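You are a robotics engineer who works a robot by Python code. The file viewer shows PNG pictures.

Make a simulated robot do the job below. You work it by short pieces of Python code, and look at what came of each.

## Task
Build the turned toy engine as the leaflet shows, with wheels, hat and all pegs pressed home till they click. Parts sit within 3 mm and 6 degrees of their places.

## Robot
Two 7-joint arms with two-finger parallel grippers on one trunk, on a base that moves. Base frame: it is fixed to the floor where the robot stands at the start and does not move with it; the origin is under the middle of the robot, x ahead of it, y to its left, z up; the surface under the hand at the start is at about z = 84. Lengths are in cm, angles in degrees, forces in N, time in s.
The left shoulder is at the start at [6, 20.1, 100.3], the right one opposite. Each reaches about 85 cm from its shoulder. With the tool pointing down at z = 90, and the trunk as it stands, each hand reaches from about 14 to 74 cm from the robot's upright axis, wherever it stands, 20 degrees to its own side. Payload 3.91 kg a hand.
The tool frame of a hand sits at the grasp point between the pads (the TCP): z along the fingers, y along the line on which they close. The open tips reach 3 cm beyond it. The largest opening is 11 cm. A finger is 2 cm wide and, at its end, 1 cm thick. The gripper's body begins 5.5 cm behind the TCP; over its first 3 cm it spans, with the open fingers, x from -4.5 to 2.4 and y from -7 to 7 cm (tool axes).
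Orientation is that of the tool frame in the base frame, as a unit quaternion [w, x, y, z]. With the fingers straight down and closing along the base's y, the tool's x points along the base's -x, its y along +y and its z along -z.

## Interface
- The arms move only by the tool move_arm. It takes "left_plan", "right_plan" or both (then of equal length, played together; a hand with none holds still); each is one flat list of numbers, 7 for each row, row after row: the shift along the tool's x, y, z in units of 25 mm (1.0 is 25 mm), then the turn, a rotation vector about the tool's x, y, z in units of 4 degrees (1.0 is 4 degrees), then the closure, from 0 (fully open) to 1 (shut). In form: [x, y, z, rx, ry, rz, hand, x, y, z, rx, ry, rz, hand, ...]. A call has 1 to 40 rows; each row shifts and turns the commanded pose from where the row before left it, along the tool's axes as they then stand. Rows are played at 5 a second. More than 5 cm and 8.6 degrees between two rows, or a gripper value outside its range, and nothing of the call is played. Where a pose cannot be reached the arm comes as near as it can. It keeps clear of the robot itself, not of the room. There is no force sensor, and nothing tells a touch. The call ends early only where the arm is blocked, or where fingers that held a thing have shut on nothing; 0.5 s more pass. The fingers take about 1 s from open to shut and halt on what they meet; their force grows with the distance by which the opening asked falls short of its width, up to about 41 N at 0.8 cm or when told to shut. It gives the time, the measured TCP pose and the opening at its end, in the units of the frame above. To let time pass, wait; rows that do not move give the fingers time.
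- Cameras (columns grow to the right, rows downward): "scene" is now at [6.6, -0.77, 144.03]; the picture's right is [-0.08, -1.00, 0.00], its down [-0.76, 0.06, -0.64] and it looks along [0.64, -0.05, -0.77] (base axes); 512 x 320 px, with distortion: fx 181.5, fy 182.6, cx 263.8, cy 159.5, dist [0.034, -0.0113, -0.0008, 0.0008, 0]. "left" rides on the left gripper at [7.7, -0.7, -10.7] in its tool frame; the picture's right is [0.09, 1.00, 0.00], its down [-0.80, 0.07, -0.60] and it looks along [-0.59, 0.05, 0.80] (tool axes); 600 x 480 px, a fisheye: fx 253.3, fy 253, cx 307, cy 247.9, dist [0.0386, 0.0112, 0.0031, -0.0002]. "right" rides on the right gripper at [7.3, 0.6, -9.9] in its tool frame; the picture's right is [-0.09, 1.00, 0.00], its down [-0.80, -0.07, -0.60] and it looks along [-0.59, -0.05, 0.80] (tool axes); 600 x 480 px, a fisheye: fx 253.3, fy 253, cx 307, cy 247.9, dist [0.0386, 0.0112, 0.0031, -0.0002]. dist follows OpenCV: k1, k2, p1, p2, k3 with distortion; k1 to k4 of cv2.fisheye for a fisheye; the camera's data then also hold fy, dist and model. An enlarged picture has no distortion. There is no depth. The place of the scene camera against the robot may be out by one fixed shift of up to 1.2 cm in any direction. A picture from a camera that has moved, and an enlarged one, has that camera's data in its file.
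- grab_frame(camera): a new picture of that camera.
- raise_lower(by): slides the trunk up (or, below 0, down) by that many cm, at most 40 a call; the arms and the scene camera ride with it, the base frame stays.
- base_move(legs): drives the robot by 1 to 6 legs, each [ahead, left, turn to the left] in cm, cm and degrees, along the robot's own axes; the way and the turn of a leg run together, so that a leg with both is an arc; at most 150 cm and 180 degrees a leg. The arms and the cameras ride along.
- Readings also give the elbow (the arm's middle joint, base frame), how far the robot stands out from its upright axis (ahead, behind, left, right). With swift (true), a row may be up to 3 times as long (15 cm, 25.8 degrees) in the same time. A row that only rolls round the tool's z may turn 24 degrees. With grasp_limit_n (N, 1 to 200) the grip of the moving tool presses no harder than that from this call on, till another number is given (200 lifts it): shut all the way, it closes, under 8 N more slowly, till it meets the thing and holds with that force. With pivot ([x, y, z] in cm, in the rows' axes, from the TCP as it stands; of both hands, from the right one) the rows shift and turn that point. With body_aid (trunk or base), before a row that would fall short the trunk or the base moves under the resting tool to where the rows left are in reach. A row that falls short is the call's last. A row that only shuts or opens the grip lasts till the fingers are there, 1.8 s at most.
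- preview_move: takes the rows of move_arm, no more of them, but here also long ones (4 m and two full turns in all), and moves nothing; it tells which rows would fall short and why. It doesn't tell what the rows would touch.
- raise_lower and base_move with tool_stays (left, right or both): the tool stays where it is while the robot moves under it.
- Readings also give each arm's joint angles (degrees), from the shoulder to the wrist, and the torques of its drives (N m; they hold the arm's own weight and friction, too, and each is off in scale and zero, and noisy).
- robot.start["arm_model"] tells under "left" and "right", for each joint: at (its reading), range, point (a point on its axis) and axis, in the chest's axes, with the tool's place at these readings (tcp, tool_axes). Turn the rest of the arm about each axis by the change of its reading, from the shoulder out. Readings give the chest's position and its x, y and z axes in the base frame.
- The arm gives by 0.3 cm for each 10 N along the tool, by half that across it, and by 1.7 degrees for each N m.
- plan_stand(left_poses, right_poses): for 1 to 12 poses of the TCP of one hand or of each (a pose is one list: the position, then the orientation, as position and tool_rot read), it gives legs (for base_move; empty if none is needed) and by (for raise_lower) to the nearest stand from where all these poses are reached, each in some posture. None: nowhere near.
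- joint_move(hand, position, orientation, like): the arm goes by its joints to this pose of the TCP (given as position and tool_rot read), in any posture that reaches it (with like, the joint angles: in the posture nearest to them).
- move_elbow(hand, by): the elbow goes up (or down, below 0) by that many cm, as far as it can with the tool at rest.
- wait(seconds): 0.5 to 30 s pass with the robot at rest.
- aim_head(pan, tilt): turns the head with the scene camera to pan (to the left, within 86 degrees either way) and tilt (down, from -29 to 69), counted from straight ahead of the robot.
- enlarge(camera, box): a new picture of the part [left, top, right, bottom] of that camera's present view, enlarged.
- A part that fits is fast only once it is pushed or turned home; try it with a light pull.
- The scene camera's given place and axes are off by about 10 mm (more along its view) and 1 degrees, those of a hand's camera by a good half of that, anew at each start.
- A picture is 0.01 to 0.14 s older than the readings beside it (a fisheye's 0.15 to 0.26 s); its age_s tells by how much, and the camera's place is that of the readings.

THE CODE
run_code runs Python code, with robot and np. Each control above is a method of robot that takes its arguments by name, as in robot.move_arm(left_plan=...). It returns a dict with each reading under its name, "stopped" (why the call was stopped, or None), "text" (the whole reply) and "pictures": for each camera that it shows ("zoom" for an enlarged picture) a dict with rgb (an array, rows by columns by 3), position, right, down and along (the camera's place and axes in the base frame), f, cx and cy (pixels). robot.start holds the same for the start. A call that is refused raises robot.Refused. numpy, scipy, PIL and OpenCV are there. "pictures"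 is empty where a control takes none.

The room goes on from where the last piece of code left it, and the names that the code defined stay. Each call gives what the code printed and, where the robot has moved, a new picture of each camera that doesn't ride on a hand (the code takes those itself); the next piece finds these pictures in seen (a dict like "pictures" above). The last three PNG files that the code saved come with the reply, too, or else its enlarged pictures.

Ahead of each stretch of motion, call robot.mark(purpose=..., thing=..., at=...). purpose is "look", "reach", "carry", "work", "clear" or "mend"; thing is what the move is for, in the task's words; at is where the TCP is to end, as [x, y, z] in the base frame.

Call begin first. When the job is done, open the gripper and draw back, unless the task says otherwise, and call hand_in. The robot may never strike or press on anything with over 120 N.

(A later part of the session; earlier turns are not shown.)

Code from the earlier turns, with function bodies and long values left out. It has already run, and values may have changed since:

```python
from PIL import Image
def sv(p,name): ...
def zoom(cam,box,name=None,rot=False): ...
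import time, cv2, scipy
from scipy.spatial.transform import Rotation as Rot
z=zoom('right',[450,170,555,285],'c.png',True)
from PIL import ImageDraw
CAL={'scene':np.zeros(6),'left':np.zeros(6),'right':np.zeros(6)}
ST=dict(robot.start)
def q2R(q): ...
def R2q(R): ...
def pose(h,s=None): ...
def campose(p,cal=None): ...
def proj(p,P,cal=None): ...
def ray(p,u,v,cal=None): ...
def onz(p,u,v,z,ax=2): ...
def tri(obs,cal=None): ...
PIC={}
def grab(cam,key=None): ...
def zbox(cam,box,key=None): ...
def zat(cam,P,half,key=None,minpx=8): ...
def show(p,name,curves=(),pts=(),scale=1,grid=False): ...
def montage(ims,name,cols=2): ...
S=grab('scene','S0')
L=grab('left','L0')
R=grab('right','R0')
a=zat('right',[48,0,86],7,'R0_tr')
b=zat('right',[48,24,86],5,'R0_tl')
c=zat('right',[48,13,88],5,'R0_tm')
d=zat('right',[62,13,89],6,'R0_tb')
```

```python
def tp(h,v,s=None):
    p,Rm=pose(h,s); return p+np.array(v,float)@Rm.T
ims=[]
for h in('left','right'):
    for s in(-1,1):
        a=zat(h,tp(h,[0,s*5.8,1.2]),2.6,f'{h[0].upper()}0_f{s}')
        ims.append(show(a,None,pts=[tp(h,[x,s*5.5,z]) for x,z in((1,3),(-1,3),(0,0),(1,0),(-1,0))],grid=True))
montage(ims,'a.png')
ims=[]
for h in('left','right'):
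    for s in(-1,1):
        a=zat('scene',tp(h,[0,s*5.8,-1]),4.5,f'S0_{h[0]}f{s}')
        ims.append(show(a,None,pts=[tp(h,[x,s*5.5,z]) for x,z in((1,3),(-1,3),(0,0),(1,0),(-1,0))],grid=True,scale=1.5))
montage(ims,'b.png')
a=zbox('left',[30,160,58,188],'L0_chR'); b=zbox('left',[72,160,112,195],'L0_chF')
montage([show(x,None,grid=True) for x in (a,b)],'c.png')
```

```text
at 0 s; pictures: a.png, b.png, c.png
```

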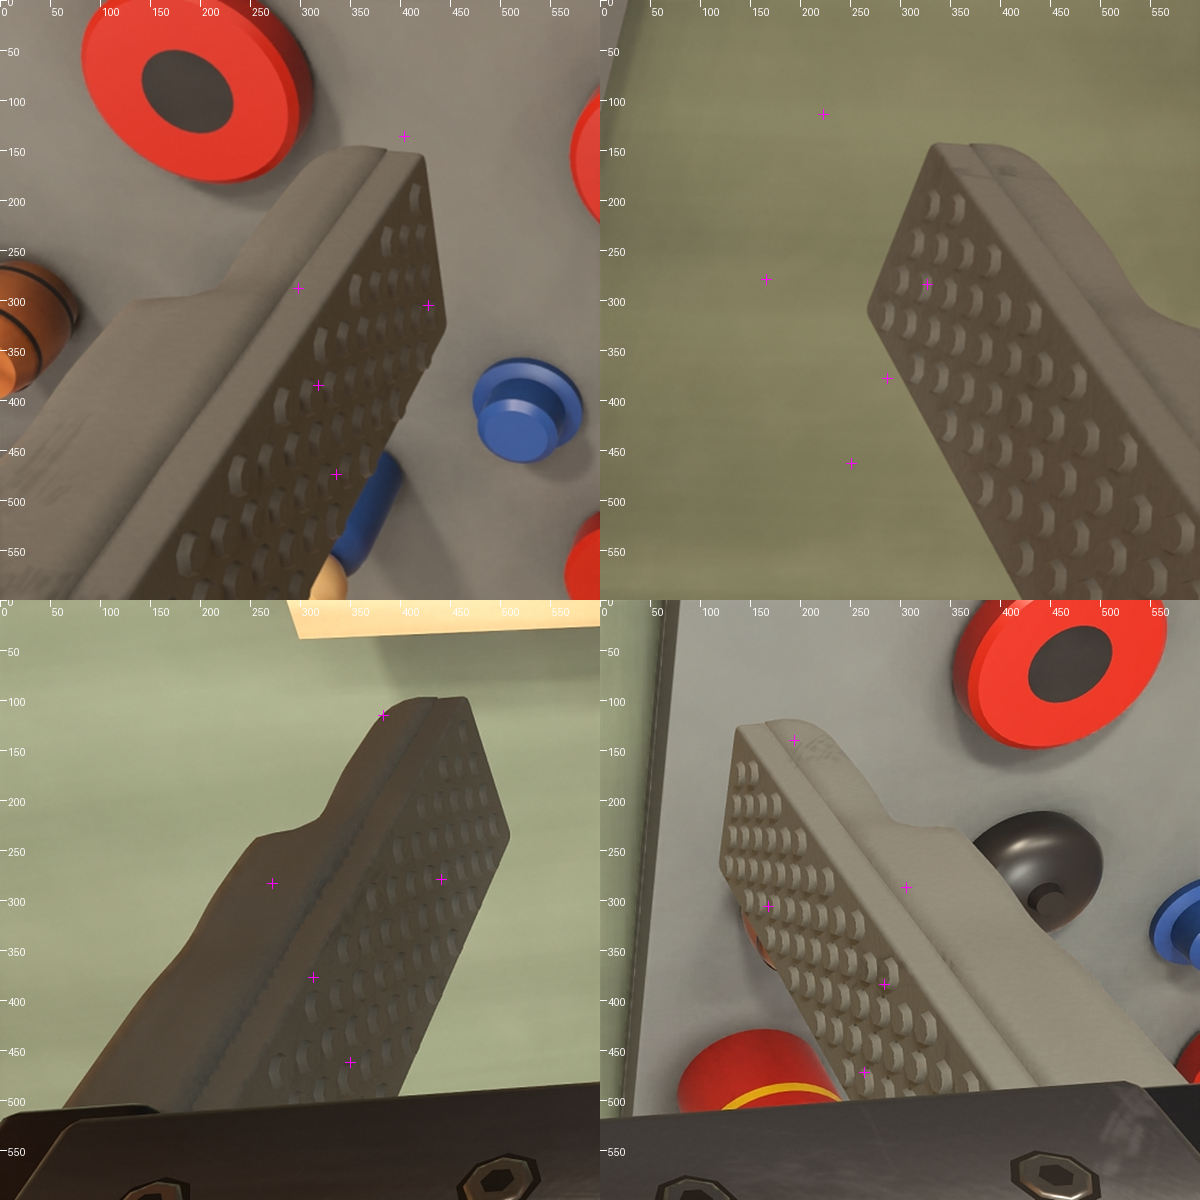

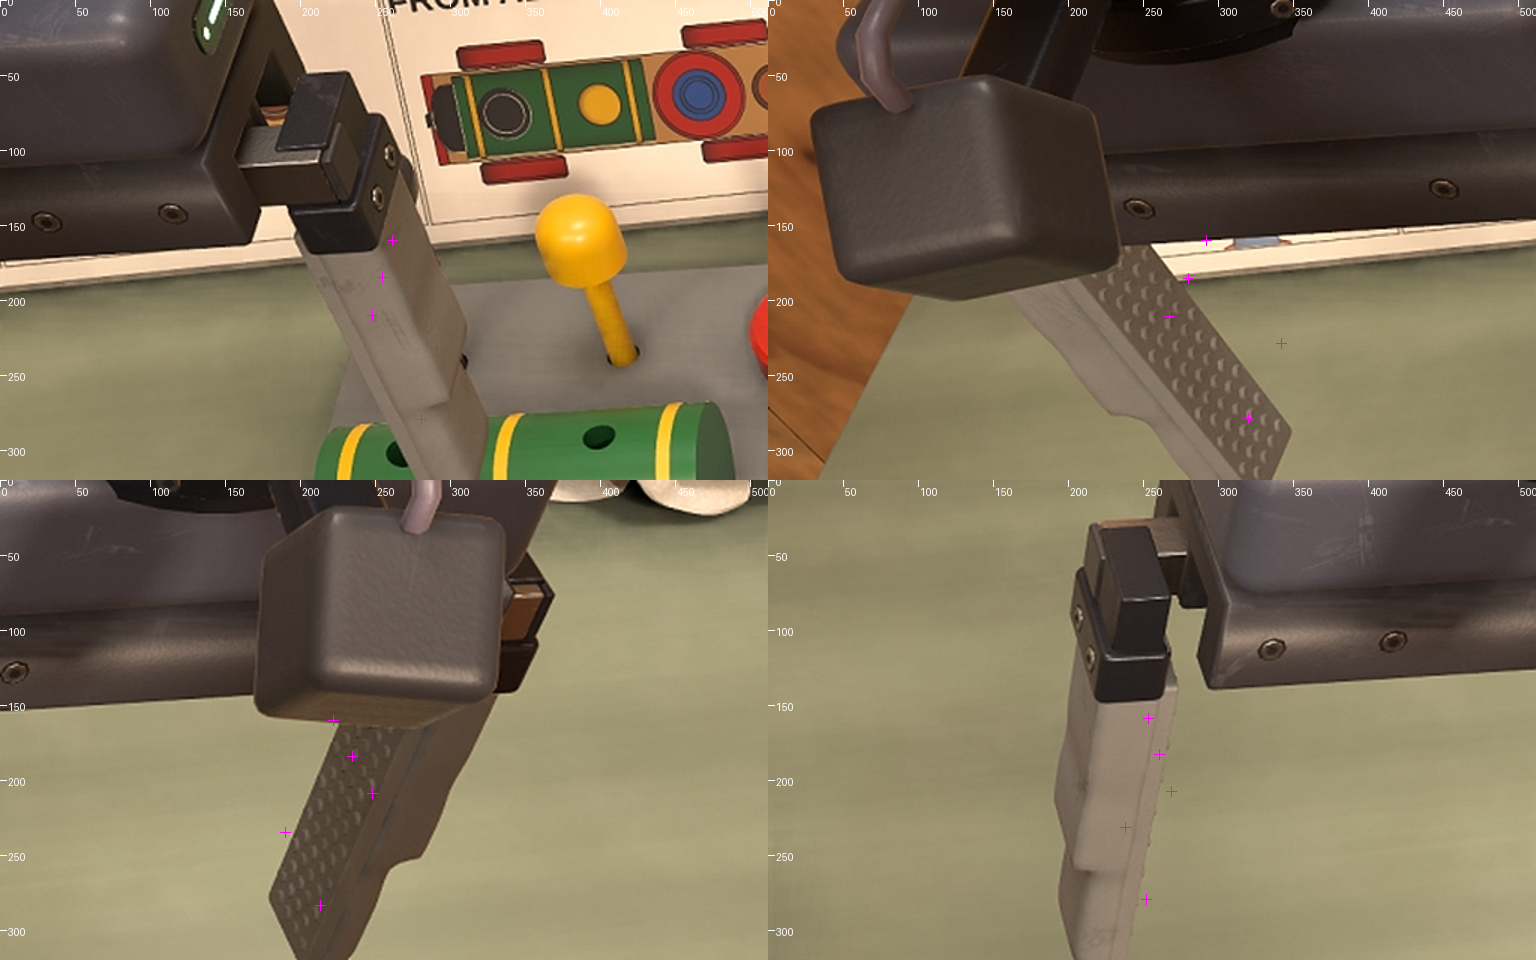

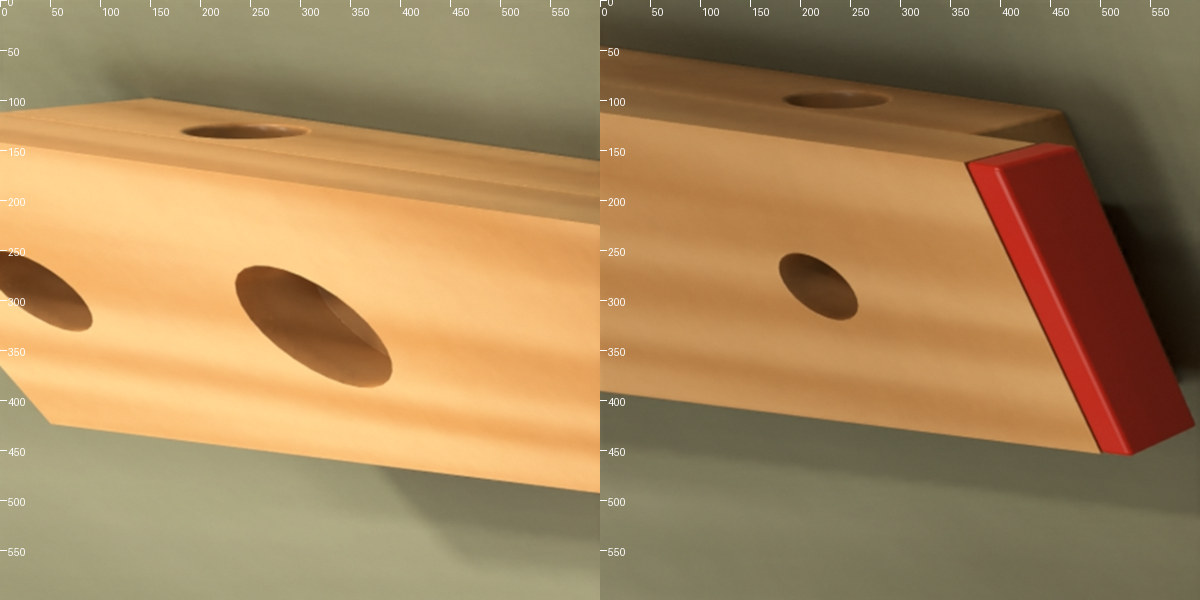

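```python
from scipy.ndimage import map_coordinates, gaussian_filter
class Par(dict):
    log=None
    def __getitem__(s,k):
        if s.log is not None: s.log.add(k)
        return dict.__getitem__(s,k)
V=Par(); PRI={}
def par(k,val,sig=10.,reset=True):
    if k in V and not reset: return
    val=np.atleast_1d(np.array(val,float)); V[k]=val.copy(); PRI[k]=(val.copy(),np.broadcast_to(np.array(sig,float),val.shape).copy())
par('cal_scene',np.zeros(6),[1.2,1.2,1.5,.018,.018,.018])
for h in('left','right'): par('cal_'+h,np.zeros(6),[.6,.6,.8,.011,.011,.011])
def sid(s): return '%.2f'%s['clock']
def noise(h,s):
    k='n_%s_%s'%(h,sid(s))
    if k not in V: par(k,np.zeros(6),[.03]*3+[.0012]*3)
    return V[k]
def rv(v): return cv2.Rodrigues(np.array(v,float))[0]
def tpose(h,s=None):
    s=s or ST; p,Rm=pose(h,s); n=noise(h,s); return p+n[:3], rv(n[3:])@Rm
def campose(p,cal=None):
    if '_M' not in p:
        M=np.stack([p['right'],p['down'],p['along']],1); U,_,Vt=np.linalg.svd(M); p['_M']=U@Vt
    M=p['_M']; c=V['cal_'+p['cam']]; o=np.array(p['position'])+M@c[:3]; M=M@rv(c[3:])
    n=noise(p['cam'],p['st']); N=rv(n[3:])
    c0=o if p['cam']=='scene' else np.array(p['st'][p['cam']+'_position'])
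    return c0+N@(o-c0)+n[:3], N@M
def tp(h,v,s=None):
    p,Rm=tpose(h,s); return p+np.array(v,float)@Rm.T
BL={}
def addpt(name,key,fn,uv,sig=1.5):
    BL[(name,key)]=dict(kind='pt',key=key,fn=fn,uv=np.array(uv,float),sig=sig)
def resid(b):
    if b['kind']=='fn': return np.atleast_1d(b['fn']())
    p=PIC[b['key']]
    if b['kind']=='pt': return ((proj(p,b['fn'](p))-b['uv'])/b['sig']).ravel()
    P,T=b['fn'](p); m=b['m']
    if m.sum()==0: return np.zeros(0)
    return ((proj(p,P[m])-b['uv'][m])*b['n'][m]).sum(1)/b['sig']
def solve(free=None,blocks=None,iters=6,verbose=True):
    global COV
    bs=[(k,b) for k,b in BL.items() if blocks is None or blocks(k)]
    deps=[]
    for k,b in bs:
        V.log=set(); resid(b); deps.append(V.log); V.log=None
    names=sorted({n for d in deps for n in d if free is None or free(n)})
    idx={};n=0
    for k in names: idx[k]=n; n+=len(V[k])
    for it in range(iters):
        H=np.zeros((n,n)); g=np.zeros(n); cost=0;cnt=0
        for (k,b),d in zip(bs,deps):
            d=[x for x in d if x in idx]
            if not d: continue
            r=resid(b)
            if len(r)==0: continue
            cols=[];J=[]
            for x in d:
                for j in range(len(V[x])):
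                    if PRI[x][1][j]<1e-5: continue
                    V[x][j]+=1e-5; J.append((resid(b)-r)/1e-5); V[x][j]-=1e-5; cols.append(idx[x]+j)
            if not cols: continue
            J=np.array(J).T; w=np.ones(len(r)) if b['kind']=='fn' else 1/np.maximum(1,np.abs(r)/2)**(1 if b['kind']=='pt' else 1.5)
            if b['kind']=='edge': w=w*min(1,b.get('neff',8)/len(r))
            H[np.ix_(cols,cols)]+=J.T@(J*w[:,None]); g[cols]+=J.T@(w*r); cost+=(w*r*r).sum();cnt+=w.sum()
        for x in names:
            m,s=PRI[x]; s=np.maximum(s,1e-6); i=np.arange(len(m))+idx[x]; H[i,i]+=1/s**2; g[i]+=(V[x]-m)/s**2
        dx=-np.linalg.solve(H,g)
        for x in names: V[x]+=dx[idx[x]:idx[x]+len(V[x])]
        if np.abs(dx).max()<2e-4: break
    C=np.linalg.inv(H); COV={x:np.sqrt(np.diag(C)[idx[x]:idx[x]+len(V[x])]) for x in names}
    if verbose: print('rms',round(float(np.sqrt(cost/max(cnt,1))),2),'n',n,'it',it)
def rep(*ks):
    for k in ks: print(k,V[k],'+-',COV.get(k))
def worst(n=8,blocks=None):
    o=[]
    for k,b in BL.items():
        if blocks and not blocks(k): continue
        r=resid(b)
        if len(r): o.append((round(float(np.median(np.abs(r)) if b['kind']=='edge' else np.abs(r).max()),2),k))
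    print(sorted(o,reverse=True)[:n])
def measure(b,w=6):
    p=PIC[b['key']]
    if '_g' not in p: p['_g']=gaussian_filter(np.asarray(p['rgb']).astype(np.float32),(0.8,0.8,0))
    P,T=b['fn'](p); uv=proj(p,P); t=proj(p,P+T*1e-3)-uv; t/=np.linalg.norm(t,axis=1)[:,None]+1e-12; nn=np.stack([-t[:,1],t[:,0]],1)
    s=np.arange(-w-1,w+1.01,0.5); prof=0
    for a in(-1.5,0,1.5):
        Q=uv[:,None]+s[None,:,None]*nn[:,None]+a*t[:,None]
        prof=prof+np.stack([map_coordinates(p['_g'][...,c],[Q[...,1],Q[...,0]],order=1,mode='nearest') for c in range(3)],-1)/3
    G=np.linalg.norm(prof[:,2:]-prof[:,:-2],axis=2); ss=s[1:-1]
    i=np.argmax(G*np.exp(-0.5*(ss/(w*1.0))**2),1); ok=(i>0)&(i<len(ss)-1); i=np.clip(i,1,len(ss)-2); r=np.arange(len(i))
    for _ in range(3):
        i=np.clip(i+(G[r,i+1]>G[r,i]).astype(int)-(G[r,i-1]>G[r,i]).astype(int),1,len(ss)-2)
    a,bb,c=G[r,i-1],G[r,i],G[r,i+1]; ok&=(bb>=a)&(bb>=c); off=ss[i]+0.5*np.clip(0.5*(a-c)/(a-2*bb+c-1e-9),-1,1)
    H,W=p['rgb'].shape[:2]
    ok&=(bb>b.get('thr',8))&(uv[:,0]>w)&(uv[:,0]<W-w-1)&(uv[:,1]>w)&(uv[:,1]<H-w-1)
    if b.get('mask') is not None: ok&=b['mask'](uv)
    b['uv']=uv+off[:,None]*nn; b['n']=nn; b['m']=ok
def addedge(name,key,fn,w=6,sig=0.7,**kw):
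    b=dict(kind='edge',key=key,fn=fn,sig=sig,**kw); measure(b,w); BL[(name,key)]=b
def remeasure(w,blocks=None):
    for k,b in BL.items():
        if b['kind']=='edge' and (blocks is None or blocks(k)): measure(b,w)
def overlay(key,name=None,scale=1,extra=(),pts=()):
    p=PIC[key]; cs=list(extra);ps=list(pts)
    for k,b in BL.items():
        if b.get('key')==key:
            if b['kind']=='edge': cs.append(b['fn'](p)[0][b['m']])
            elif b['kind']=='pt': ps.append(b['fn'](p))
    return show(p,name,curves=[c for c in cs if len(c)],pts=ps,scale=scale,grid=True)
def circ(c,ax,r,n=48,a0=0,a1=360,ref=None):
    ax=np.array(ax,float); ax=ax/np.linalg.norm(ax)
    u=np.array(ref if ref is not None else ([1,0.1,0.05] if abs(ax[0])<0.85 else [0.05,0.1,1]),float); u=u-ax*(u@ax); u/=np.linalg.norm(u); v=np.cross(ax,u)
    a=np.radians(np.linspace(a0,a1,n,endpoint=(a1-a0<360)))[:,None]
    return np.array(c)+r*(np.cos(a)*u+np.sin(a)*v), -np.sin(a)*u+np.cos(a)*v
def seg(a,b,n=30):
    a=np.array(a,float);b=np.array(b,float);t=np.linspace(0.04,0.96,n)[:,None]; return a+(b-a)*t,np.tile((b-a)/np.linalg.norm(b-a),(n,1))
def xf(F,PT): return F[0]+PT[0]@F[1].T, PT[1]@F[1].T
def feat(name,obs,sig=1.5):
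    P,_=tri([(PIC[k],u,v) for k,u,v in obs]); par('p_'+name,P,10)
    for k,u,v in obs: addpt(name,k,lambda p,n=name:V['p_'+n],(u,v),sig)
s15=lambda x,y,c=0,r=0:((x-768*c+.5)/1.5-.5,(y-480*r+.5)/1.5-.5)
feat('h1',[('S0_ch',*s15(173,233)),('R0_chF',328,333),('L0_chF',218,286)])
feat('h2',[('S0_ch',*s15(333,228)),('R0_chF',83,344)])
feat('h3',[('S0_ch',*s15(500.5,222.5)),('R0_chR',355,341),('L0_chR',313,326)])
feat('h4',[('S0_ch',*s15(632.5,218)),('R0_chR',166.5,350)])
feat('a1',[('S0_ch',*s15(189,337)),('R0_chF',300,182),('L0_chF',236,100)],2)
feat('a2',[('S0_ch',*s15(562,324)),('R0_chR',269,203),('L0_chR',245,131)],2)
feat('cRR',[('S0_ch',*s15(662,154)),('R0_chR',122,456),('L0_chR',51,423)])
feat('cRL',[('S0_ch',*s15(713,281)),('R0_chR',52,241)])
feat('cRLb',[('S0_ch',*s15(698,305)),('R0_chR',76,223)],2)
feat('cFR',[('S0_ch',*s15(56,175)),('R0_chF',488,437),('L0_chF',501,452)],2)
feat('cFL',[('S0_ch',*s15(75,303)),('R0_chF',500,203),('L0_chF',365,162)],2)
feat('bRL',[('S0_ch',*s15(639,338)),('R0_chR',162,196),('L0_chR',150,98)],2)
feat('bFL',[('S0_ch',*s15(101,357)),('R0_chF',429,163),('L0_chF',462,111)],2)
feat('w1',[('S0_tr',*s15(351.5,786.5,0,1)),('R0_tr',333,323.5),('L0_tr',335.5,347.5)])
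feat('w2',[('S0_tl',*s15(1001.5,286,1,0)),('R0_tl',248.5,340.5),('L0_tl',375,375.5)])
feat('ax1',[('S0_tl',*s15(1242,154,1,0)),('R0_tm',426,444),('L0_tm',336,316)])
feat('ax2',[('S0_tb',*s15(904,591,1,1)),('R0_tb',326,424)])
feat('hat',[('S0_tl',*s15(1404,84,1,0)),('R0_tb',104,90),('L0_tm',241,425)],2.5)
feat('trL',[('S0_tl',*s15(869,421,1,0)),('R0_tl',506,118)])
par('fing',[1.0,0.0,3.0],[.1,.08,.15])
def fcorner(h,sx,sy): return lambda p: tp(h,[sx*V['fing'][0],sy*(p['st'][h+'_opening']/2+V['fing'][1]),V['fing'][2]],p['st'])
for h,k,sy,a,b in[('left','L0_f-1',-1,(424,153),(447,326)),('left','L0_f1',1,(333,142),(266,313)),('right','R0_f-1',-1,(467,96),(511,237)),('right','R0_f1',1,(135,125),(118,268))]:
    addpt('fc+',k,fcorner(h,1,sy),a,3); addpt('fc-',k,fcorner(h,-1,sy),b,3)
addpt('fc-','S0_lf1',fcorner('left',-1,1),s15(1293,432,1,0),2); addpt('fc-','S0_rf-1',fcorner('right',-1,-1),s15(268,897,0,1),2)
solve(iters=15); worst()
rep('cal_scene','cal_left','cal_right','fing',*[k for k in V if k.startswith('p_')])
```

```text
rms 0.25 n 96 it 4
[(1.0, ('fc-', 'L0_f-1')), (0.87, ('ax1', 'R0_tm')), (0.82, ('fc-', 'L0_f1')), (0.72, ('ax1', 'L0_tm')), (0.71, ('bFL', 'S0_ch')), (0.63, ('hat', 'L0_tm')), (0.63, ('ax1', 'S0_tl')), (0.57, ('w2', 'S0_tl'))]
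cal_scene [ 0.833 -1.058 -0.389  0.007 -0.012  0.01 ] +- [0.326 0.371 0.196 0.007 0.005 0.002]
cal_left [-0.615 -0.388  1.202  0.002  0.001 -0.   ] +- [0.059 0.126 0.2   0.007 0.003 0.002]
cal_right [-0.188  0.592 -2.042 -0.     0.001  0.009] +- [0.088 0.144 0.22  0.007 0.005 0.002]
fing [ 0.964 -0.002  3.053] +- [0.017 0.065 0.143]
p_h1 [ 44.694 -17.438  87.547] +- [0.197 0.091 0.303]
p_h2 [ 44.411 -23.222  87.513] +- [0.229 0.124 0.418]
p_h3 [ 44.088 -29.298  87.515] +- [0.214 0.165 0.354]
p_h4 [ 43.893 -34.128  87.415] +- [0.253 0.257 0.49 ]
p_a1 [ 41.907 -17.804  84.987] +- [0.205 0.101 0.316]
p_a2 [ 41.227 -31.348  84.938] +- [0.221 0.196 0.382]
p_cRR [ 46.569 -36.248  87.452] +- [0.241 0.253 0.399]
p_cRL [ 40.992 -35.939  87.463] +- [0.22  0.248 0.437]
p_cRLb [ 41.033 -36.002  85.804] +- [0.243 0.286 0.524]
p_cFR [ 47.655 -13.684  87.538] +- [0.201 0.092 0.3  ]
p_cFL [ 42.121 -13.418  87.524] +- [0.189 0.081 0.29 ]
p_bRL [ 41.081 -34.523  83.689] +- [0.232 0.238 0.411]
p_bFL [ 42.055 -14.634  83.795] +- [0.21  0.096 0.314]
p_w1 [47.928  2.519 87.106] +- [0.197 0.079 0.29 ]
p_w2 [48.685 25.314 87.158] +- [0.237 0.119 0.377]
p_ax1 [49.031 14.338 93.876] +- [0.177 0.067 0.283]
p_ax2 [63.471 13.232 93.938] +- [0.26  0.149 0.356]
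p_hat [57.59   9.77  87.509] +- [0.24  0.103 0.335]
p_trL [43.931 29.996 85.68 ] +- [0.245 0.206 0.413]
at 0 s; pictures: none, as the robot has not moved
```

```python
def Rz(a): return rv([0,0,a])
def fr(k):
    v=V[k]; return v[:3], rv(v[3:])@FR0[k]
FR0={}
def newframe(k,o,Rm=np.eye(3),sig=[1,1,1,.1,.1,.1]):
    FR0[k]=np.array(Rm,float); par(k,list(o)+[0,0,0],sig)
def camloc(F,p): return (campose(p)[0]-F[0])@F[1]
def rc(F,p,z,r,a0=0,a1=360,n=40):
    c=camloc(F,p); return xf(F,circ([0,0,z],[0,0,1],r,n,a0,a1,ref=[c[0],c[1],0]))
def cyl(F,p,r,z0,z1,n=14,sides=(1,-1)):
    c=camloc(F,p); d=np.hypot(c[0],c[1]); a=np.arctan2(c[1],c[0]); b=np.arccos(min(.999,r/d)); Ps=[];Ts=[]
    for s in sides:
        x,y=r*np.cos(a+s*b),r*np.sin(a+s*b); P,T=xf(F,seg([x,y,z0],[x,y,z1],n)); Ps.append(P);Ts.append(T)
    return np.vstack(Ps),np.vstack(Ts)
g=lambda k:V[k][0]
par('zT',83.75,1); par('zY',85.7,1)
# chassis frame: x to the front, y to its left, z up, origin mid deck top
par('ch0',[44.3,-24.8,np.radians(87.2)],[1,1,.1])
for k,v in dict(cL=11.3,cW=2.785,cD=1.7,cH=3.75,bL=9.95,bW=2.72,aX=6.78,aZ=2.55,aR=.72).items(): par(k,v,.5)
par('hX',[7.38,1.6,-4.5,-9.33],.5); par('hR',[.63,.48,1.14,.72],.3); par('aX0',0.2,.5); par('bX0',.2,.5)
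def Fch0(p=None): v=V['ch0']; return np.array([v[0],v[1],g('zT')+g('cH')]),Rz(v[2])
def chassis_edges(tag,key,Ff,which,w=6,**kw):
    E={}
    for i in range(4): E['h%d'%(i+1)]=lambda i=i:circ([V['hX'][i],0,0],[0,0,1],V['hR'][i],36)
    for s,nm in((1,'F'),(-1,'B')):
        E['a'+nm+'L']=lambda s=s:circ([g('aX0')+s*g('aX'),g('bW'),-g('aZ')],[0,1,0],g('aR'),36)
        E['a'+nm+'R']=lambda s=s:circ([g('aX0')+s*g('aX'),-g('bW'),-g('aZ')],[0,1,0],g('aR2'),36)
        E['t'+nm]=lambda s=s:seg([s*g('cL'),-g('cW'),0],[s*g('cL'),g('cW'),0])
        E['b'+nm]=lambda s=s:seg([g('bX0')+s*g('bL'),-g('bW'),-g('cH')],[g('bX0')+s*g('bL'),g('bW'),-g('cH')])
    for s,nm in((1,'L'),(-1,'R')):
        E['t'+nm]=lambda s=s:seg([-g('cL'),s*g('cW'),0],[g('cL'),s*g('cW'),0],80)
        E['b'+nm]=lambda s=s:seg([g('bX0')-g('bL'),s*g('bW'),-g('cH')],[g('bX0')+g('bL'),s*g('bW'),-g('cH')],80)
        E['vB'+nm]=lambda s=s:seg([-g('cL'),s*g('cW'),0],[-g('cL'),s*g('cW'),-g('cD')],10)
        E['dB'+nm]=lambda s=s:seg([-g('cL'),s*g('cW'),-g('cD')],[-g('cL')+1.2,s*g('cW'),-g('cD')],10)
        for s2,n2 in((1,'F'),(-1,'B')):
            E['w'+n2+nm]=lambda s=s,s2=s2:seg([g('bX0')+s2*g('bL'),s*g('bW'),-g('cD')-.4],[g('bX0')+s2*g('bL'),s*g('bW'),-g('cH')],10)
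    for e in which.split(): addedge(tag+e,key,lambda p,f=E[e]:xf(Ff(p),f()),w,**kw)
chassis_edges('ch_','S0_ch',Fch0,'h1 h2 h3 h4 aFL aBL tB tR tL bL vBL dBL wFL wBL',4)
chassis_edges('ch_','R0_chR',Fch0,'h3 h4 aBL tB tR tL bL vBL dBL wBL',4)
chassis_edges('ch_','R0_chF',Fch0,'h1 h2 aFL tR tL bL wFL',4)
chassis_edges('ch_','L0_chR',Fch0,'h3 h4 aBL tB tR tL bL',4)
chassis_edges('ch_','L0_chF',Fch0,'h1 aFL tR tL bL',4)
for k,v in dict(wR=2.62,wT=1.42,wC=.2,hubR=1.05,axR=.45,axR2=.64,axL=6.75,axL2=2.4).items(): par(k,v,.5)
def Ftray(k): return lambda p=None:(np.array([V[k][0],V[k][1],g('zY')]),np.eye(3))
def wheel_edges(tag,key,Ff,hub=True,axle=False,w=6,far=(110,250),near=True):
    if hub: addedge(tag+'hub',key,lambda p:rc(Ff(p),p,g('wT'),g('hubR')),w)
    if far: addedge(tag+'far',key,lambda p:rc(Ff(p),p,g('wT')-g('wC'),g('wR'),*far),w,sig=1.5)
    addedge(tag+'side',key,lambda p:cyl(Ff(p),p,g('wR'),.25,g('wT')-.25,8),w)
    if near: addedge(tag+'near',key,lambda p:rc(Ff(p),p,g('wC'),g('wR'),-80,80),w,sig=1.5)
    if axle:
        addedge(tag+'ax',key,lambda p:cyl(Ff(p),p,g('axR'),g('wT')+3.2,g('wT')+g('axL')-.3),w)
        addedge(tag+'ax2',key,lambda p:cyl(Ff(p),p,g('axR2'),g('wT')+.1,g('wT')+2.0),w)
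        addedge(tag+'axb',key,lambda p:rc(Ff(p),p,g('wT'),g('axR2'),-80,80,16),w)
        addedge(tag+'axt',key,lambda p:rc(Ff(p),p,g('wT')+g('axL')-.12,g('axR'),100,260,16),w)
for n,ks in dict(w1=['S0_tr','R0_tr','L0_tr'],w2=['S0_tl','R0_tl','L0_tl']).items():
    par(n,V['p_'+n][:2],1)
    for k in ks: wheel_edges(n+'_',k,Ftray(n))
zat('left',[63.4,13.2,89],5,'L0_tb')
for n,ks in dict(ax1=['S0_tl','R0_tm','L0_tm'],ax2=['S0_tb','R0_tb','L0_tb']).items():
    par(n,V['p_'+n][:2],1)
    for k in ks: wheel_edges(n+'_',k,Ftray(n),hub=False,axle=True)
for w in(5,3,2.5):
    solve(); remeasure(w)
solve(); worst()
rep('cal_scene','cal_left','cal_right','fing','zT','zY','ch0',*'cL cW cD cH bL bW aX aX0 bX0 aZ aR hX hR wR wT wC hubR axR axR2 axL w1 w2 ax1 ax2'.split())
montage([overlay(k) for k in('S0_ch','R0_chR','R0_chF','L0_chR')],'a.png')
montage([overlay(k) for k in('S0_tl','R0_tm','L0_tm','L0_tb')],'b.png')
```

```text
rms 0.66 n 135 it 5
rms 0.64 n 135 it 4
rms 0.57 n 135 it 4
rms 0.55 n 135 it 3
[(1.69, ('w2_near', 'R0_tl')), (1.38, ('ax2_axt', 'R0_tb')), (1.19, ('fc-', 'S0_lf1')), (1.09, ('ax1_axt', 'R0_tm')), (1.07, ('ax1_near', 'R0_tm')), (0.96, ('fc-', 'L0_f-1')), (0.95, ('ch_aBL', 'L0_chR')), (0.95, ('bFL', 'S0_ch'))]
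cal_scene [ 0.85  -1.032 -0.485  0.007 -0.011  0.009] +- [0.088 0.124 0.167 0.002 0.002 0.001]
cal_left [-0.576 -0.373  1.083  0.002 -0.002 -0.   ] +- [0.028 0.087 0.166 0.001 0.001 0.001]
cal_right [-0.141  0.653 -2.19   0.002 -0.001  0.008] +- [0.032 0.088 0.172 0.001 0.001 0.001]
fing [0.971 0.049 3.069] +- [0.015 0.05  0.141]
zT [83.907] +- [0.191]
zY [85.748] +- [0.189]
ch0 [ 44.178 -24.851   1.52 ] +- [0.085 0.191 0.001]
cL [11.244] +- [0.186]
cW [2.787] +- [0.004]
cD [1.581] +- [0.02]
cH [3.819] +- [0.017]
bL [9.941] +- [0.016]
bW [2.771] +- [0.006]
aX [6.774] +- [0.012]
aX0 [0.112] +- [0.186]
bX0 [0.111] +- [0.186]
aZ [2.546] +- [0.014]
aR [0.69] +- [0.005]
hX [ 7.381  1.605 -4.475 -9.254] +- [0.186 0.186 0.186 0.186]
hR [0.623 0.473 1.119 0.722] +- [0.004 0.006 0.004 0.004]
wR [2.579] +- [0.004]
wT [1.471] +- [0.015]
wC [0.198] +- [0.009]
hubR [1.087] +- [0.003]
axR [0.444] +- [0.002]
axR2 [0.652] +- [0.003]
axL [6.783] +- [0.011]
w1 [47.822  2.452] +- [0.08  0.027]
w2 [48.618 25.246] +- [0.084 0.043]
ax1 [48.979 14.288] +- [0.081 0.033]
ax2 [63.453 13.211] +- [0.092 0.04 ]
at 0 s; pictures: a.png, b.png
```

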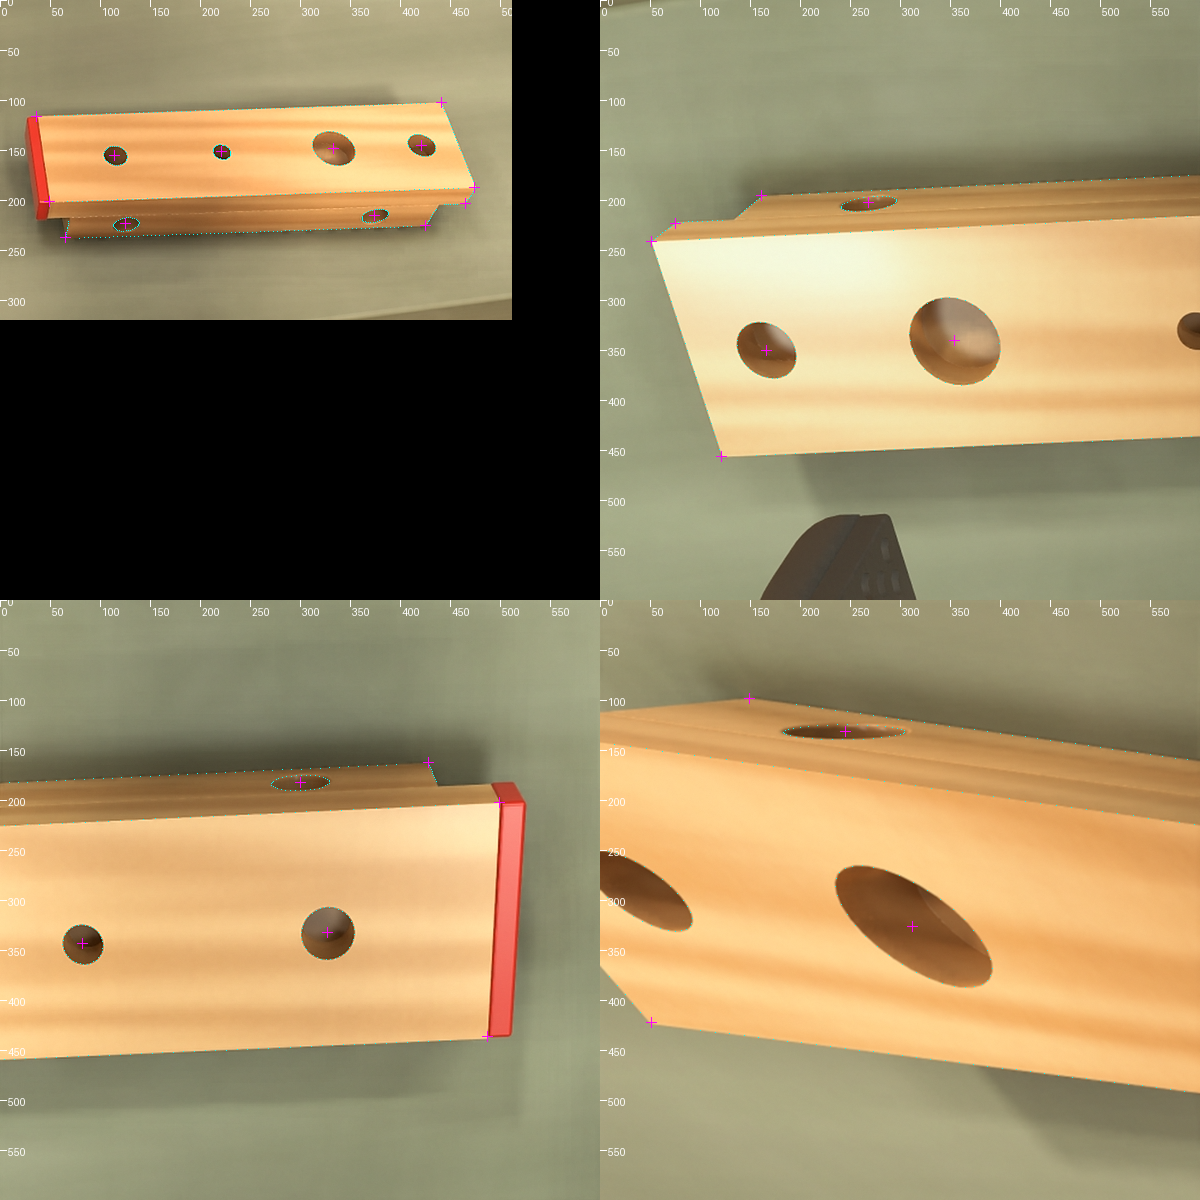

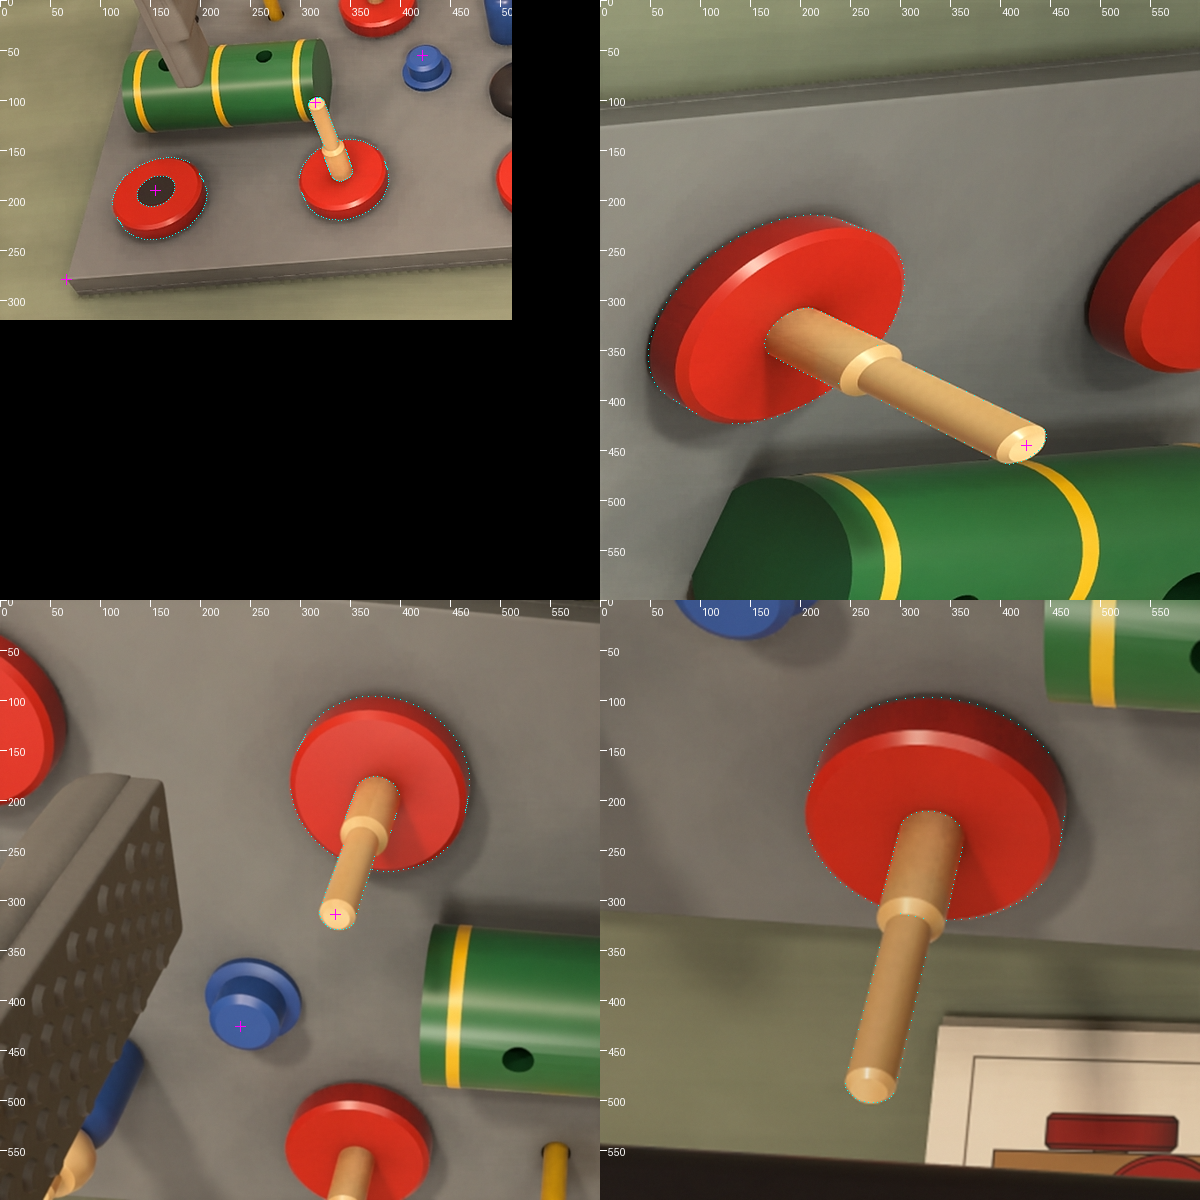

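```python
S=PIC['S0'];L=PIC['L0'];R=PIC['R0']
for n,o in dict(chim_top=[(L,331,308),(R,538,272)],dome_top=[(S,202,143),(L,295,296),(R,512,267)],boiler_h2=[(S,203,157),(L,294,254),(R,517,234)],cab_top=[(S,261,140.5)],).items():
    if len(o)>1: print(n,tri(o))
print('table edge',[onz(S,u,v,83.9) for u,v in((72,237),(250,218),(480,180))],[onz(R,u,v,83.9) for u,v in((200,120),(400,98))])
print('tray',[onz(S,u,v,85.75) for u,v in((174,194),(275,187),(270,139))])
print('leaflet bottom right',onz(S,225,141,84.2))
z1=zbox('scene',[200,62,232,82],'S0_lf'); z2=zbox('right',[470,390,494,414],'R0_lf')
print('leaflet top right',tri([(S,215,70.5),(R,480,405)]))
P=PIC['S0_tb']
for n,(x,y) in dict(driver=(1143,762),cab=(1338,710),barrel=(1351,850),door=(1168,860)).items(): print(n,onz(P,*s15(x,y,1,1),85.75))
a=zbox('scene',[285,85,375,155],'S0_rg'); show(a,'a.png',scale=2,pts=[tp('right',v) for v in([2.4,7,-5.5],[2.4,-7,-5.5],[2.4,7,-8.5],[2.4,-7,-8.5],[-4.5,7,-8.5],[-4.5,-7,-8.5],[0,0,-13.5],[8,.5,-11.9])])
a=zbox('scene',[100,85,210,165],'S0_lg'); show(a,'b.png',scale=2,pts=[tp('left',v) for v in([2.4,7,-5.5],[2.4,-7,-5.5],[2.4,7,-8.5],[2.4,-7,-8.5],[-4.5,7,-8.5],[-4.5,-7,-8.5],[0,0,-13.5],[7.3,-1.3,-9.5])])
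a=zat('right',[55.5,3,86.5],3.2,'R0_door'); b=zat('scene',[55.5,3,86.5],3.2,'S0_door'); montage([show(a,None),show(b,None)],'c.png')
```

```text
chim_top (array([63.771, 26.407, 94.122]), array([0.115, 0.115]))
dome_top (array([63.575, 20.39 , 91.846]), array([0.104, 0.054, 0.05 ]))
boiler_h2 (array([56.539, 19.608, 90.215]), array([0.404, 0.477, 0.089]))
table edge [array([31.938, 59.562, 83.9  ]), array([32.857,  1.879, 83.9  ]), array([ 40.574, -87.237,  83.9  ])] [array([ 34.902, -34.822,  83.9  ]), array([34.676, -4.661, 83.9  ])]
tray [array([43.75 , 29.483, 85.75 ]), array([43.268, -8.08 , 85.75 ]), array([69.538, -8.925, 85.75 ])]
leaflet bottom right [71.875 12.627 84.2  ]
leaflet top right (array([ 85.913,  12.93 , 110.544]), array([0.422, 0.422]))
driver [60.623  4.481 85.75 ]
cab [62.868 -4.029 85.75 ]
barrel [54.974 -4.    85.75 ]
door [55.149  3.481 85.75 ]
at 0 s; pictures: a.png, b.png, c.png
```

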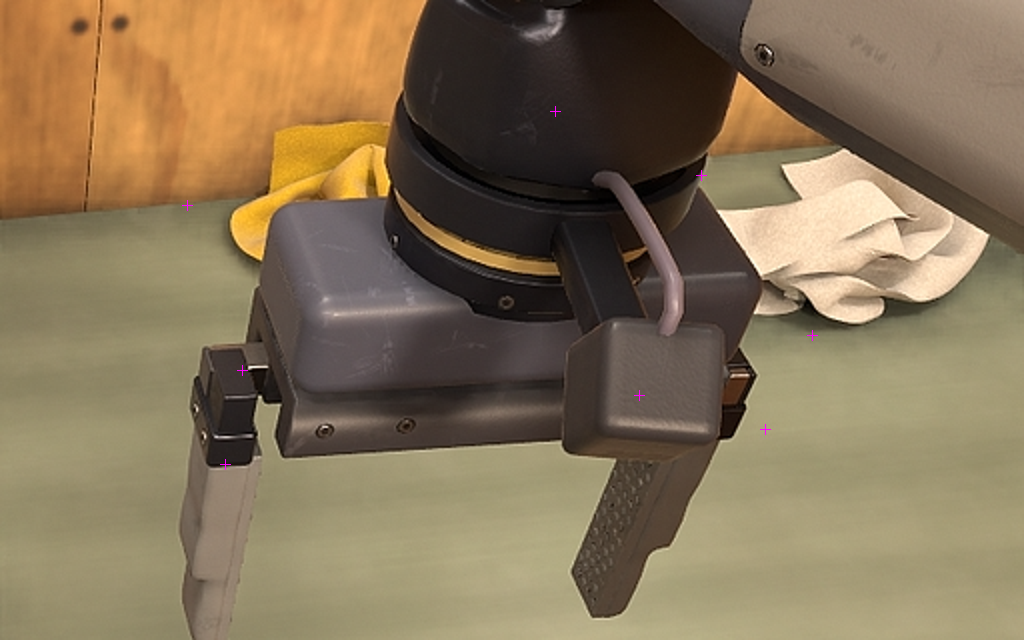

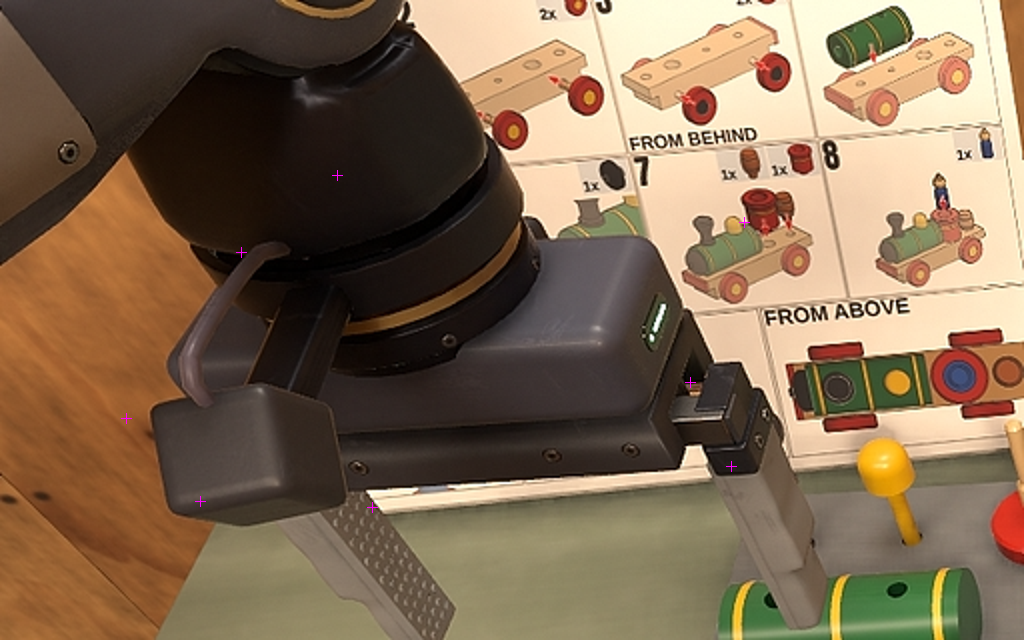

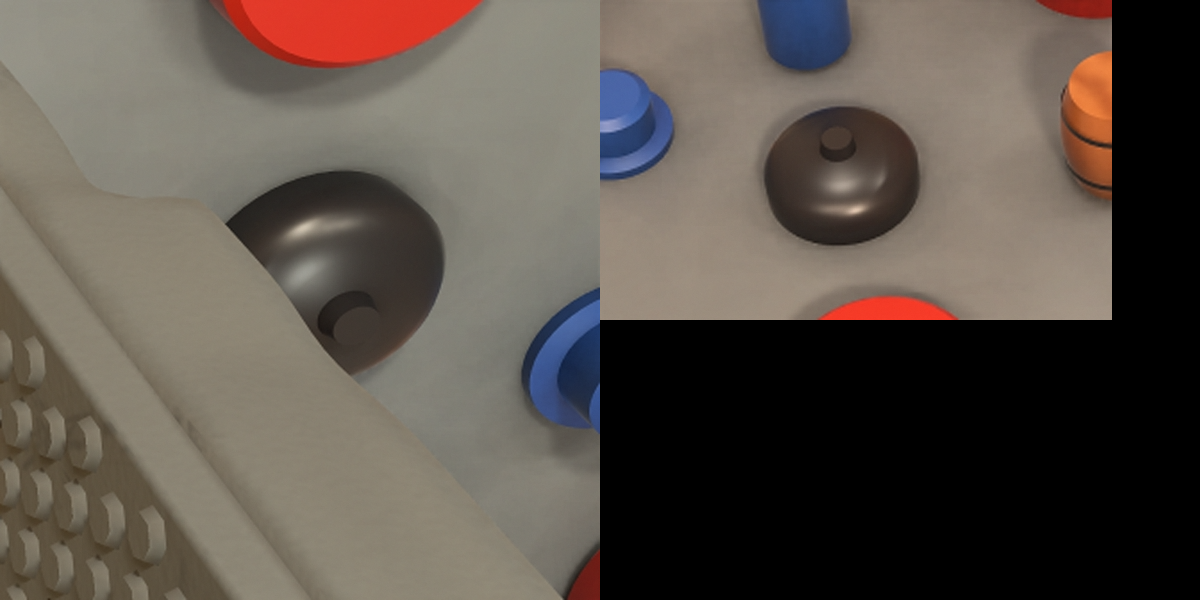

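```python
DOWN=np.array([[-1,0,0],[0,1,0],[0,0,-1.]])
def Rx(d): return rv([np.radians(d),0,0])
def Ry(d): return rv([0,np.radians(d),0])
def Rzd(d): return rv([0,0,np.radians(d)])
def lg(Rm): return Rot.from_matrix(Rm).as_rotvec()
CMD={h:[*pose(h),11.0] for h in('left','right')}
def dense(start,wps,blend):
    # wps: (pos,R,opening); corners rounded
    W=[start]+[[np.array(w[0],float),w[1],w[2]] for w in wps]
    def ip(a,b,t): return [a[0]+(b[0]-a[0])*t, a[1]@rv(lg(a[1].T@b[1])*t), a[2]+(b[2]-a[2])*t]
    out=[];t0=0
    for i in range(1,len(W)):
        a,b=W[i-1],W[i]
        if i<len(W)-1:
            c=W[i+1]; la=np.linalg.norm(b[0]-a[0])+1e-9; lc=np.linalg.norm(c[0]-b[0])+1e-9
            bl=blend[i-1] if np.ndim(blend) else blend
            ta=min(.5,bl/la); tc=min(.5,bl/lc)
            out+=[ip(a,b,t) for t in np.linspace(t0,1-ta,40)]
            A=ip(a,b,1-ta);C=ip(b,c,tc)
            out+=[ip(ip(A,b,t),ip(b,C,t),t) for t in np.linspace(0,1,30)]; t0=tc
        else: out+=[ip(a,b,t) for t in np.linspace(t0,1,40)]
    return out,ip
def path(h,wps,v=20.,w=38.,blend=4.,n=None,start=None,ramp=0.5):
    start=start or CMD[h]; D,ip=dense(start,wps,blend)
    dt=[0]+[max(np.linalg.norm(b[0]-a[0])/v,np.degrees(np.linalg.norm(lg(a[1].T@b[1])))/w,1e-9) for a,b in zip(D[:-1],D[1:])]
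    T=np.cumsum(dt); ta=min(ramp,T[-1]); tot=T[-1]+ta
    n=max(n or 1,int(np.ceil(tot/0.2-1e-6))); out=[]
    for t in np.linspace(0,tot,n+1)[1:]:
        s=t*t/(2*ta) if t<ta else (T[-1]-(tot-t)**2/(2*ta) if t>tot-ta else t-ta/2)
        i=int(np.clip(np.searchsorted(T,s),1,len(T)-1)); out.append(ip(D[i-1],D[i],float(np.clip((s-T[i-1])/(T[i]-T[i-1]),0,1))))
    out[-1]=D[-1]
    return out
def rows(start,ps):
    o=[];a=start
    for b in ps:
        o+=list(a[1].T@(b[0]-a[0])/2.5)+list(np.degrees(lg(a[1].T@b[1]))/4)+[float(np.clip(1-b[2]/11,0,1))]; a=b
    return [float(x) for x in o]
def plans(left=None,right=None,**kw):
    W={h:w for h,w in(('left',left),('right',right)) if w}
    n=max(len(path(h,w,**kw)) for h,w in W.items()); kw.pop('n',None)
    return {h:path(h,w,n=n,**kw) for h,w in W.items()}
LOG=[]
def upd(r):
    ST.update({k:v for k,v in r.items() if k!='pictures'}); LOG.append(dict(ST))
def status(hs=('left','right')):
    for h in hs:
        p,Rm=pose(h); print(h,'p',p,'err',p-CMD[h][0],'rot err',np.degrees(lg(Rm@CMD[h][1].T)).round(2),'open',ST[h+'_opening'],'q',ST[h+'_joint angles'])
def play(P,quiet=False,**kw):
    r=robot.move_arm(**{h+'_plan':rows(CMD[h],ps) for h,ps in P.items()},**kw); upd(r)
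    for h,ps in P.items(): CMD[h]=list(ps[-1])
    if r['stopped']: print('STOPPED',r['text'])
    if not quiet: print('t',ST['clock']); status(P.keys())
    if r['stopped']: raise RuntimeError('stopped')
    return r
def go(left=None,right=None,grasp=None,quiet=False,**kw):
    return play(plans(left,right,**kw),quiet,**({'grasp_limit_n':grasp} if grasp else {}))
def grip(quiet=False,grasp=None,**op):
    return play({h:[[CMD[h][0],CMD[h][1],o]] for h,o in op.items()},quiet,**({'grasp_limit_n':grasp} if grasp else {}))
def pv(left=None,right=None):
    kw={h+'_plan':rows(CMD[h],[[np.array(w[0],float),w[1],w[2]] for w in ws]) for h,ws in(('left',left),('right',right)) if ws}
    try: print(robot.preview_move(**kw)['text'])
    except robot.Refused as e: print('refused',e)
def mark(purpose,thing,at): robot.mark(purpose=purpose,thing=thing,at=[round(float(x),1) for x in at])
def mul(A,B): return A[0]+A[1]@np.array(B[0],float),A[1]@B[1]
def inv(A): return -A[1].T@np.array(A[0],float),A[1].T
GA=(np.array([g('aX0')-1.9,0,0.0]),np.diag([1.,-1,-1]))
GB=(np.array([g('aX0')+1.9,-2.79,-1.91]),np.array([[1,0,0],[0,0,1],[0,-1,0.]]))
FH=(np.array([47,-13,104.]),Rx(45)@Rzd(180))
A0=mul(Fch0(),GA); AH=mul(FH,GA); BH=mul(FH,GB)
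print(A0,AH,BH,sep='\n')
up=np.array([0,0,1.])
pv(left=[([48.98,14.29,94],DOWN,3),([48.98,14.29,104],DOWN,3),([55.05,-14,104],DOWN,3),([55.05,-14,92],DOWN,3),([55.05,-14,100],DOWN,3),([63.45,13.2,100],DOWN,3),([63.45,13.2,94],DOWN,3),([63.45,13.2,103],DOWN,3),([41.5,-14,100],DOWN,3),([41.5,-14,92],DOWN,3)])
pv(right=[(A0[0]+6*up,A0[1],8),(*A0,8),(A0[0]+10*up,A0[1],8),(*AH,5.6),(*AH,5.6),(*AH,5.6)],left=[CMD['left']]*4+[(BH[0]-6*BH[1][:,2],BH[1],6),(*BH,6)])
print(ST['left_tool_rot'],ST['left_position'])
```

```text
(array([ 44.086, -26.637,  87.726]), array([[ 0.051,  0.999,  0.   ],
       [ 0.999, -0.051,  0.   ],
       [ 0.   ,  0.   , -1.   ]]))
(array([ 48.788, -13.   , 104.   ]), array([[-1.   ,  0.   ,  0.   ],
       [ 0.   ,  0.707,  0.707],
       [ 0.   ,  0.707, -0.707]]))
(array([ 44.988,  -9.677, 104.622]), array([[-1.   ,  0.   , -0.   ],
       [ 0.   ,  0.707, -0.707],
       [ 0.   , -0.707, -0.707]]))
left hand would fall short: row 9, 10 (row 9: the arm would meet the other arm; short by 5.6 cm and 0.0 degrees; the last pose is in reach with the trunk moved by 10.0 cm; with body_aid the robot looks for a place from which the rows are in reach)
every row is in reach
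[-0.002, 0.0, 1.0, 0.0] [39.33, 20.99, 111.62]
at 0 s; pictures: scene
```

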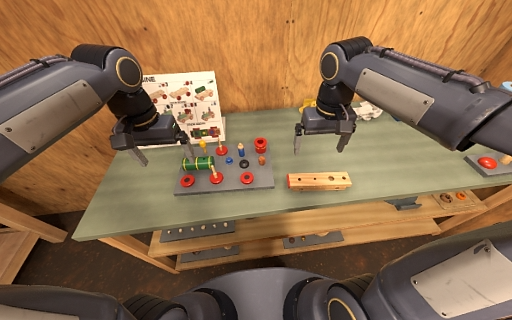

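```python
a1=np.array([*V['ax1'],g('zY')+g('wT')+g('axL')])
mark('reach','chassis and first axle wheel',A0[0])
r=go(left=[(a1+4.5*up,DOWN,3.5)],right=[(A0[0]+11*up,Rzd(8)@A0[1],8.5),(A0[0]+5*up,A0[1],8)])
print(r['text']); print(r['pictures'].keys())
a=zat('left',a1-4*up,4.5,'L1_ax1'); b=zat('left',[*V['w1'],86.5],3.6,'L1_w1'); c=zat('left',[*V['w2'],86.5],3.6,'L1_w2'); d=grab('left','L1')
montage([show(x,None,grid=True,pts=[a1,[*V['w1'],g('zY')+g('wT')],[*V['w2'],g('zY')+g('wT')]]+[fcorner('left',i,j)(x) for i in(1,-1) for j in(1,-1)]) for x in(a,b,c,d)],'a.png')
F=Fch0(); hp=[F[0]+F[1]@[x,0,0] for x in V['hX']]
a=zat('right',F[0]+F[1]@[7,0,0],5,'R1_F'); b=zat('right',F[0]+F[1]@[-3,0,0],6,'R1_B'); c=grab('right','R1'); d=zbox('scene',[283,160,357,200],'S1_ch')
montage([show(x,None,grid=True,pts=hp+[fcorner('right',i,j)(x) for i in(1,-1) for j in(1,-1)]) for x in(a,b,c,d)],'b.png')
for h,k0,k1 in(('left','L0','L1'),('right','R0','R1')):
    for k in(k0,k1):
        p=PIC[k];t,Rm=pose(h,p['st']);print(k,(p['position']-t)@Rm,p['along']@Rm,p['right']@Rm)
print(PIC['S0']['position'],d['position'],PIC['S0']['along'],d['along'])
```

```text
t 4.3
left p [48.9  14.43 98.44] err [-0.079  0.142 -0.062] rot err [ 0.23 -0.34  0.  ] open 3.51 q [-15.7, 28.9, -0.2, 87.7, -20.9, 69.8, 23.9]
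right p [ 44.04 -27.01  92.73] err [-0.046 -0.373  0.004] rot err [-0.25 -0.24 -0.06] open 7.99 q [-3.4, 20.4, -7.5, 103.0, -21.0, 57.0, 100.9]
clock: 4.3
left_position: [48.9, 14.43, 98.44]
left_tool_rot: [0.003, 0.0, 1.0, 0.002]
left_opening: 3.51
left_joint angles: [-15.7, 28.9, -0.2, 87.7, -20.9, 69.8, 23.9]
left_joint torques: [-3.98, -12.24, 2.13, -5.58, 0.04, 0.1, -0.05]
left_elbow: [21.62, 26.37, 129.84]
right_position: [44.04, -27.01, 92.73]
right_tool_rot: [0.003, 0.725, 0.688, 0.0]
right_opening: 7.99
right_joint angles: [-3.4, 20.4, -7.5, 103.0, -21.0, 57.0, 100.9]
right_joint torques: [-3.95, -9.8, 1.35, -5.52, 0.02, 0.02, 0.04]
right_elbow: [17.77, -30.4, 130.13]
left joints allow a turn about the tool's z of: [210.0, -210.0]
right joints allow a turn about the tool's z of: [140.0, -290.0]
trunk travel left (down, up): [-44.7, 14.3]
robot x, y, heading: [-0.1, 0.02, -0.1]
stands out: [53.8, 28.7, 33.0, 36.6]
chest position: [0.1, 0.01, 100.24]
chest axes: [[1.0, 0.0, -0.0019], [0.0, 1.0, 0.0003], [0.0019, -0.0003, 1.0]]
head pan, tilt: [-4.7, 50.0]
dict_keys([])
L0 [  7.722  -0.65  -10.559] [-0.595  0.05   0.802] [0.087 0.996 0.002]
L1 [  7.587  -0.748 -10.559] [-0.594  0.052  0.803] [0.089 0.996 0.001]
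R0 [ 7.21   0.61  -9.874] [-0.593 -0.054  0.804] [-0.088  0.996  0.002]
R1 [ 7.266  0.551 -9.898] [-0.59  -0.052  0.806] [-0.087  0.996  0.001]
[  6.6   -0.77 144.03] [  6.68  -0.82 144.02] [ 0.639 -0.053 -0.767] [ 0.639 -0.053 -0.768]
at 4 s; pictures: scene, a.png, b.png
```

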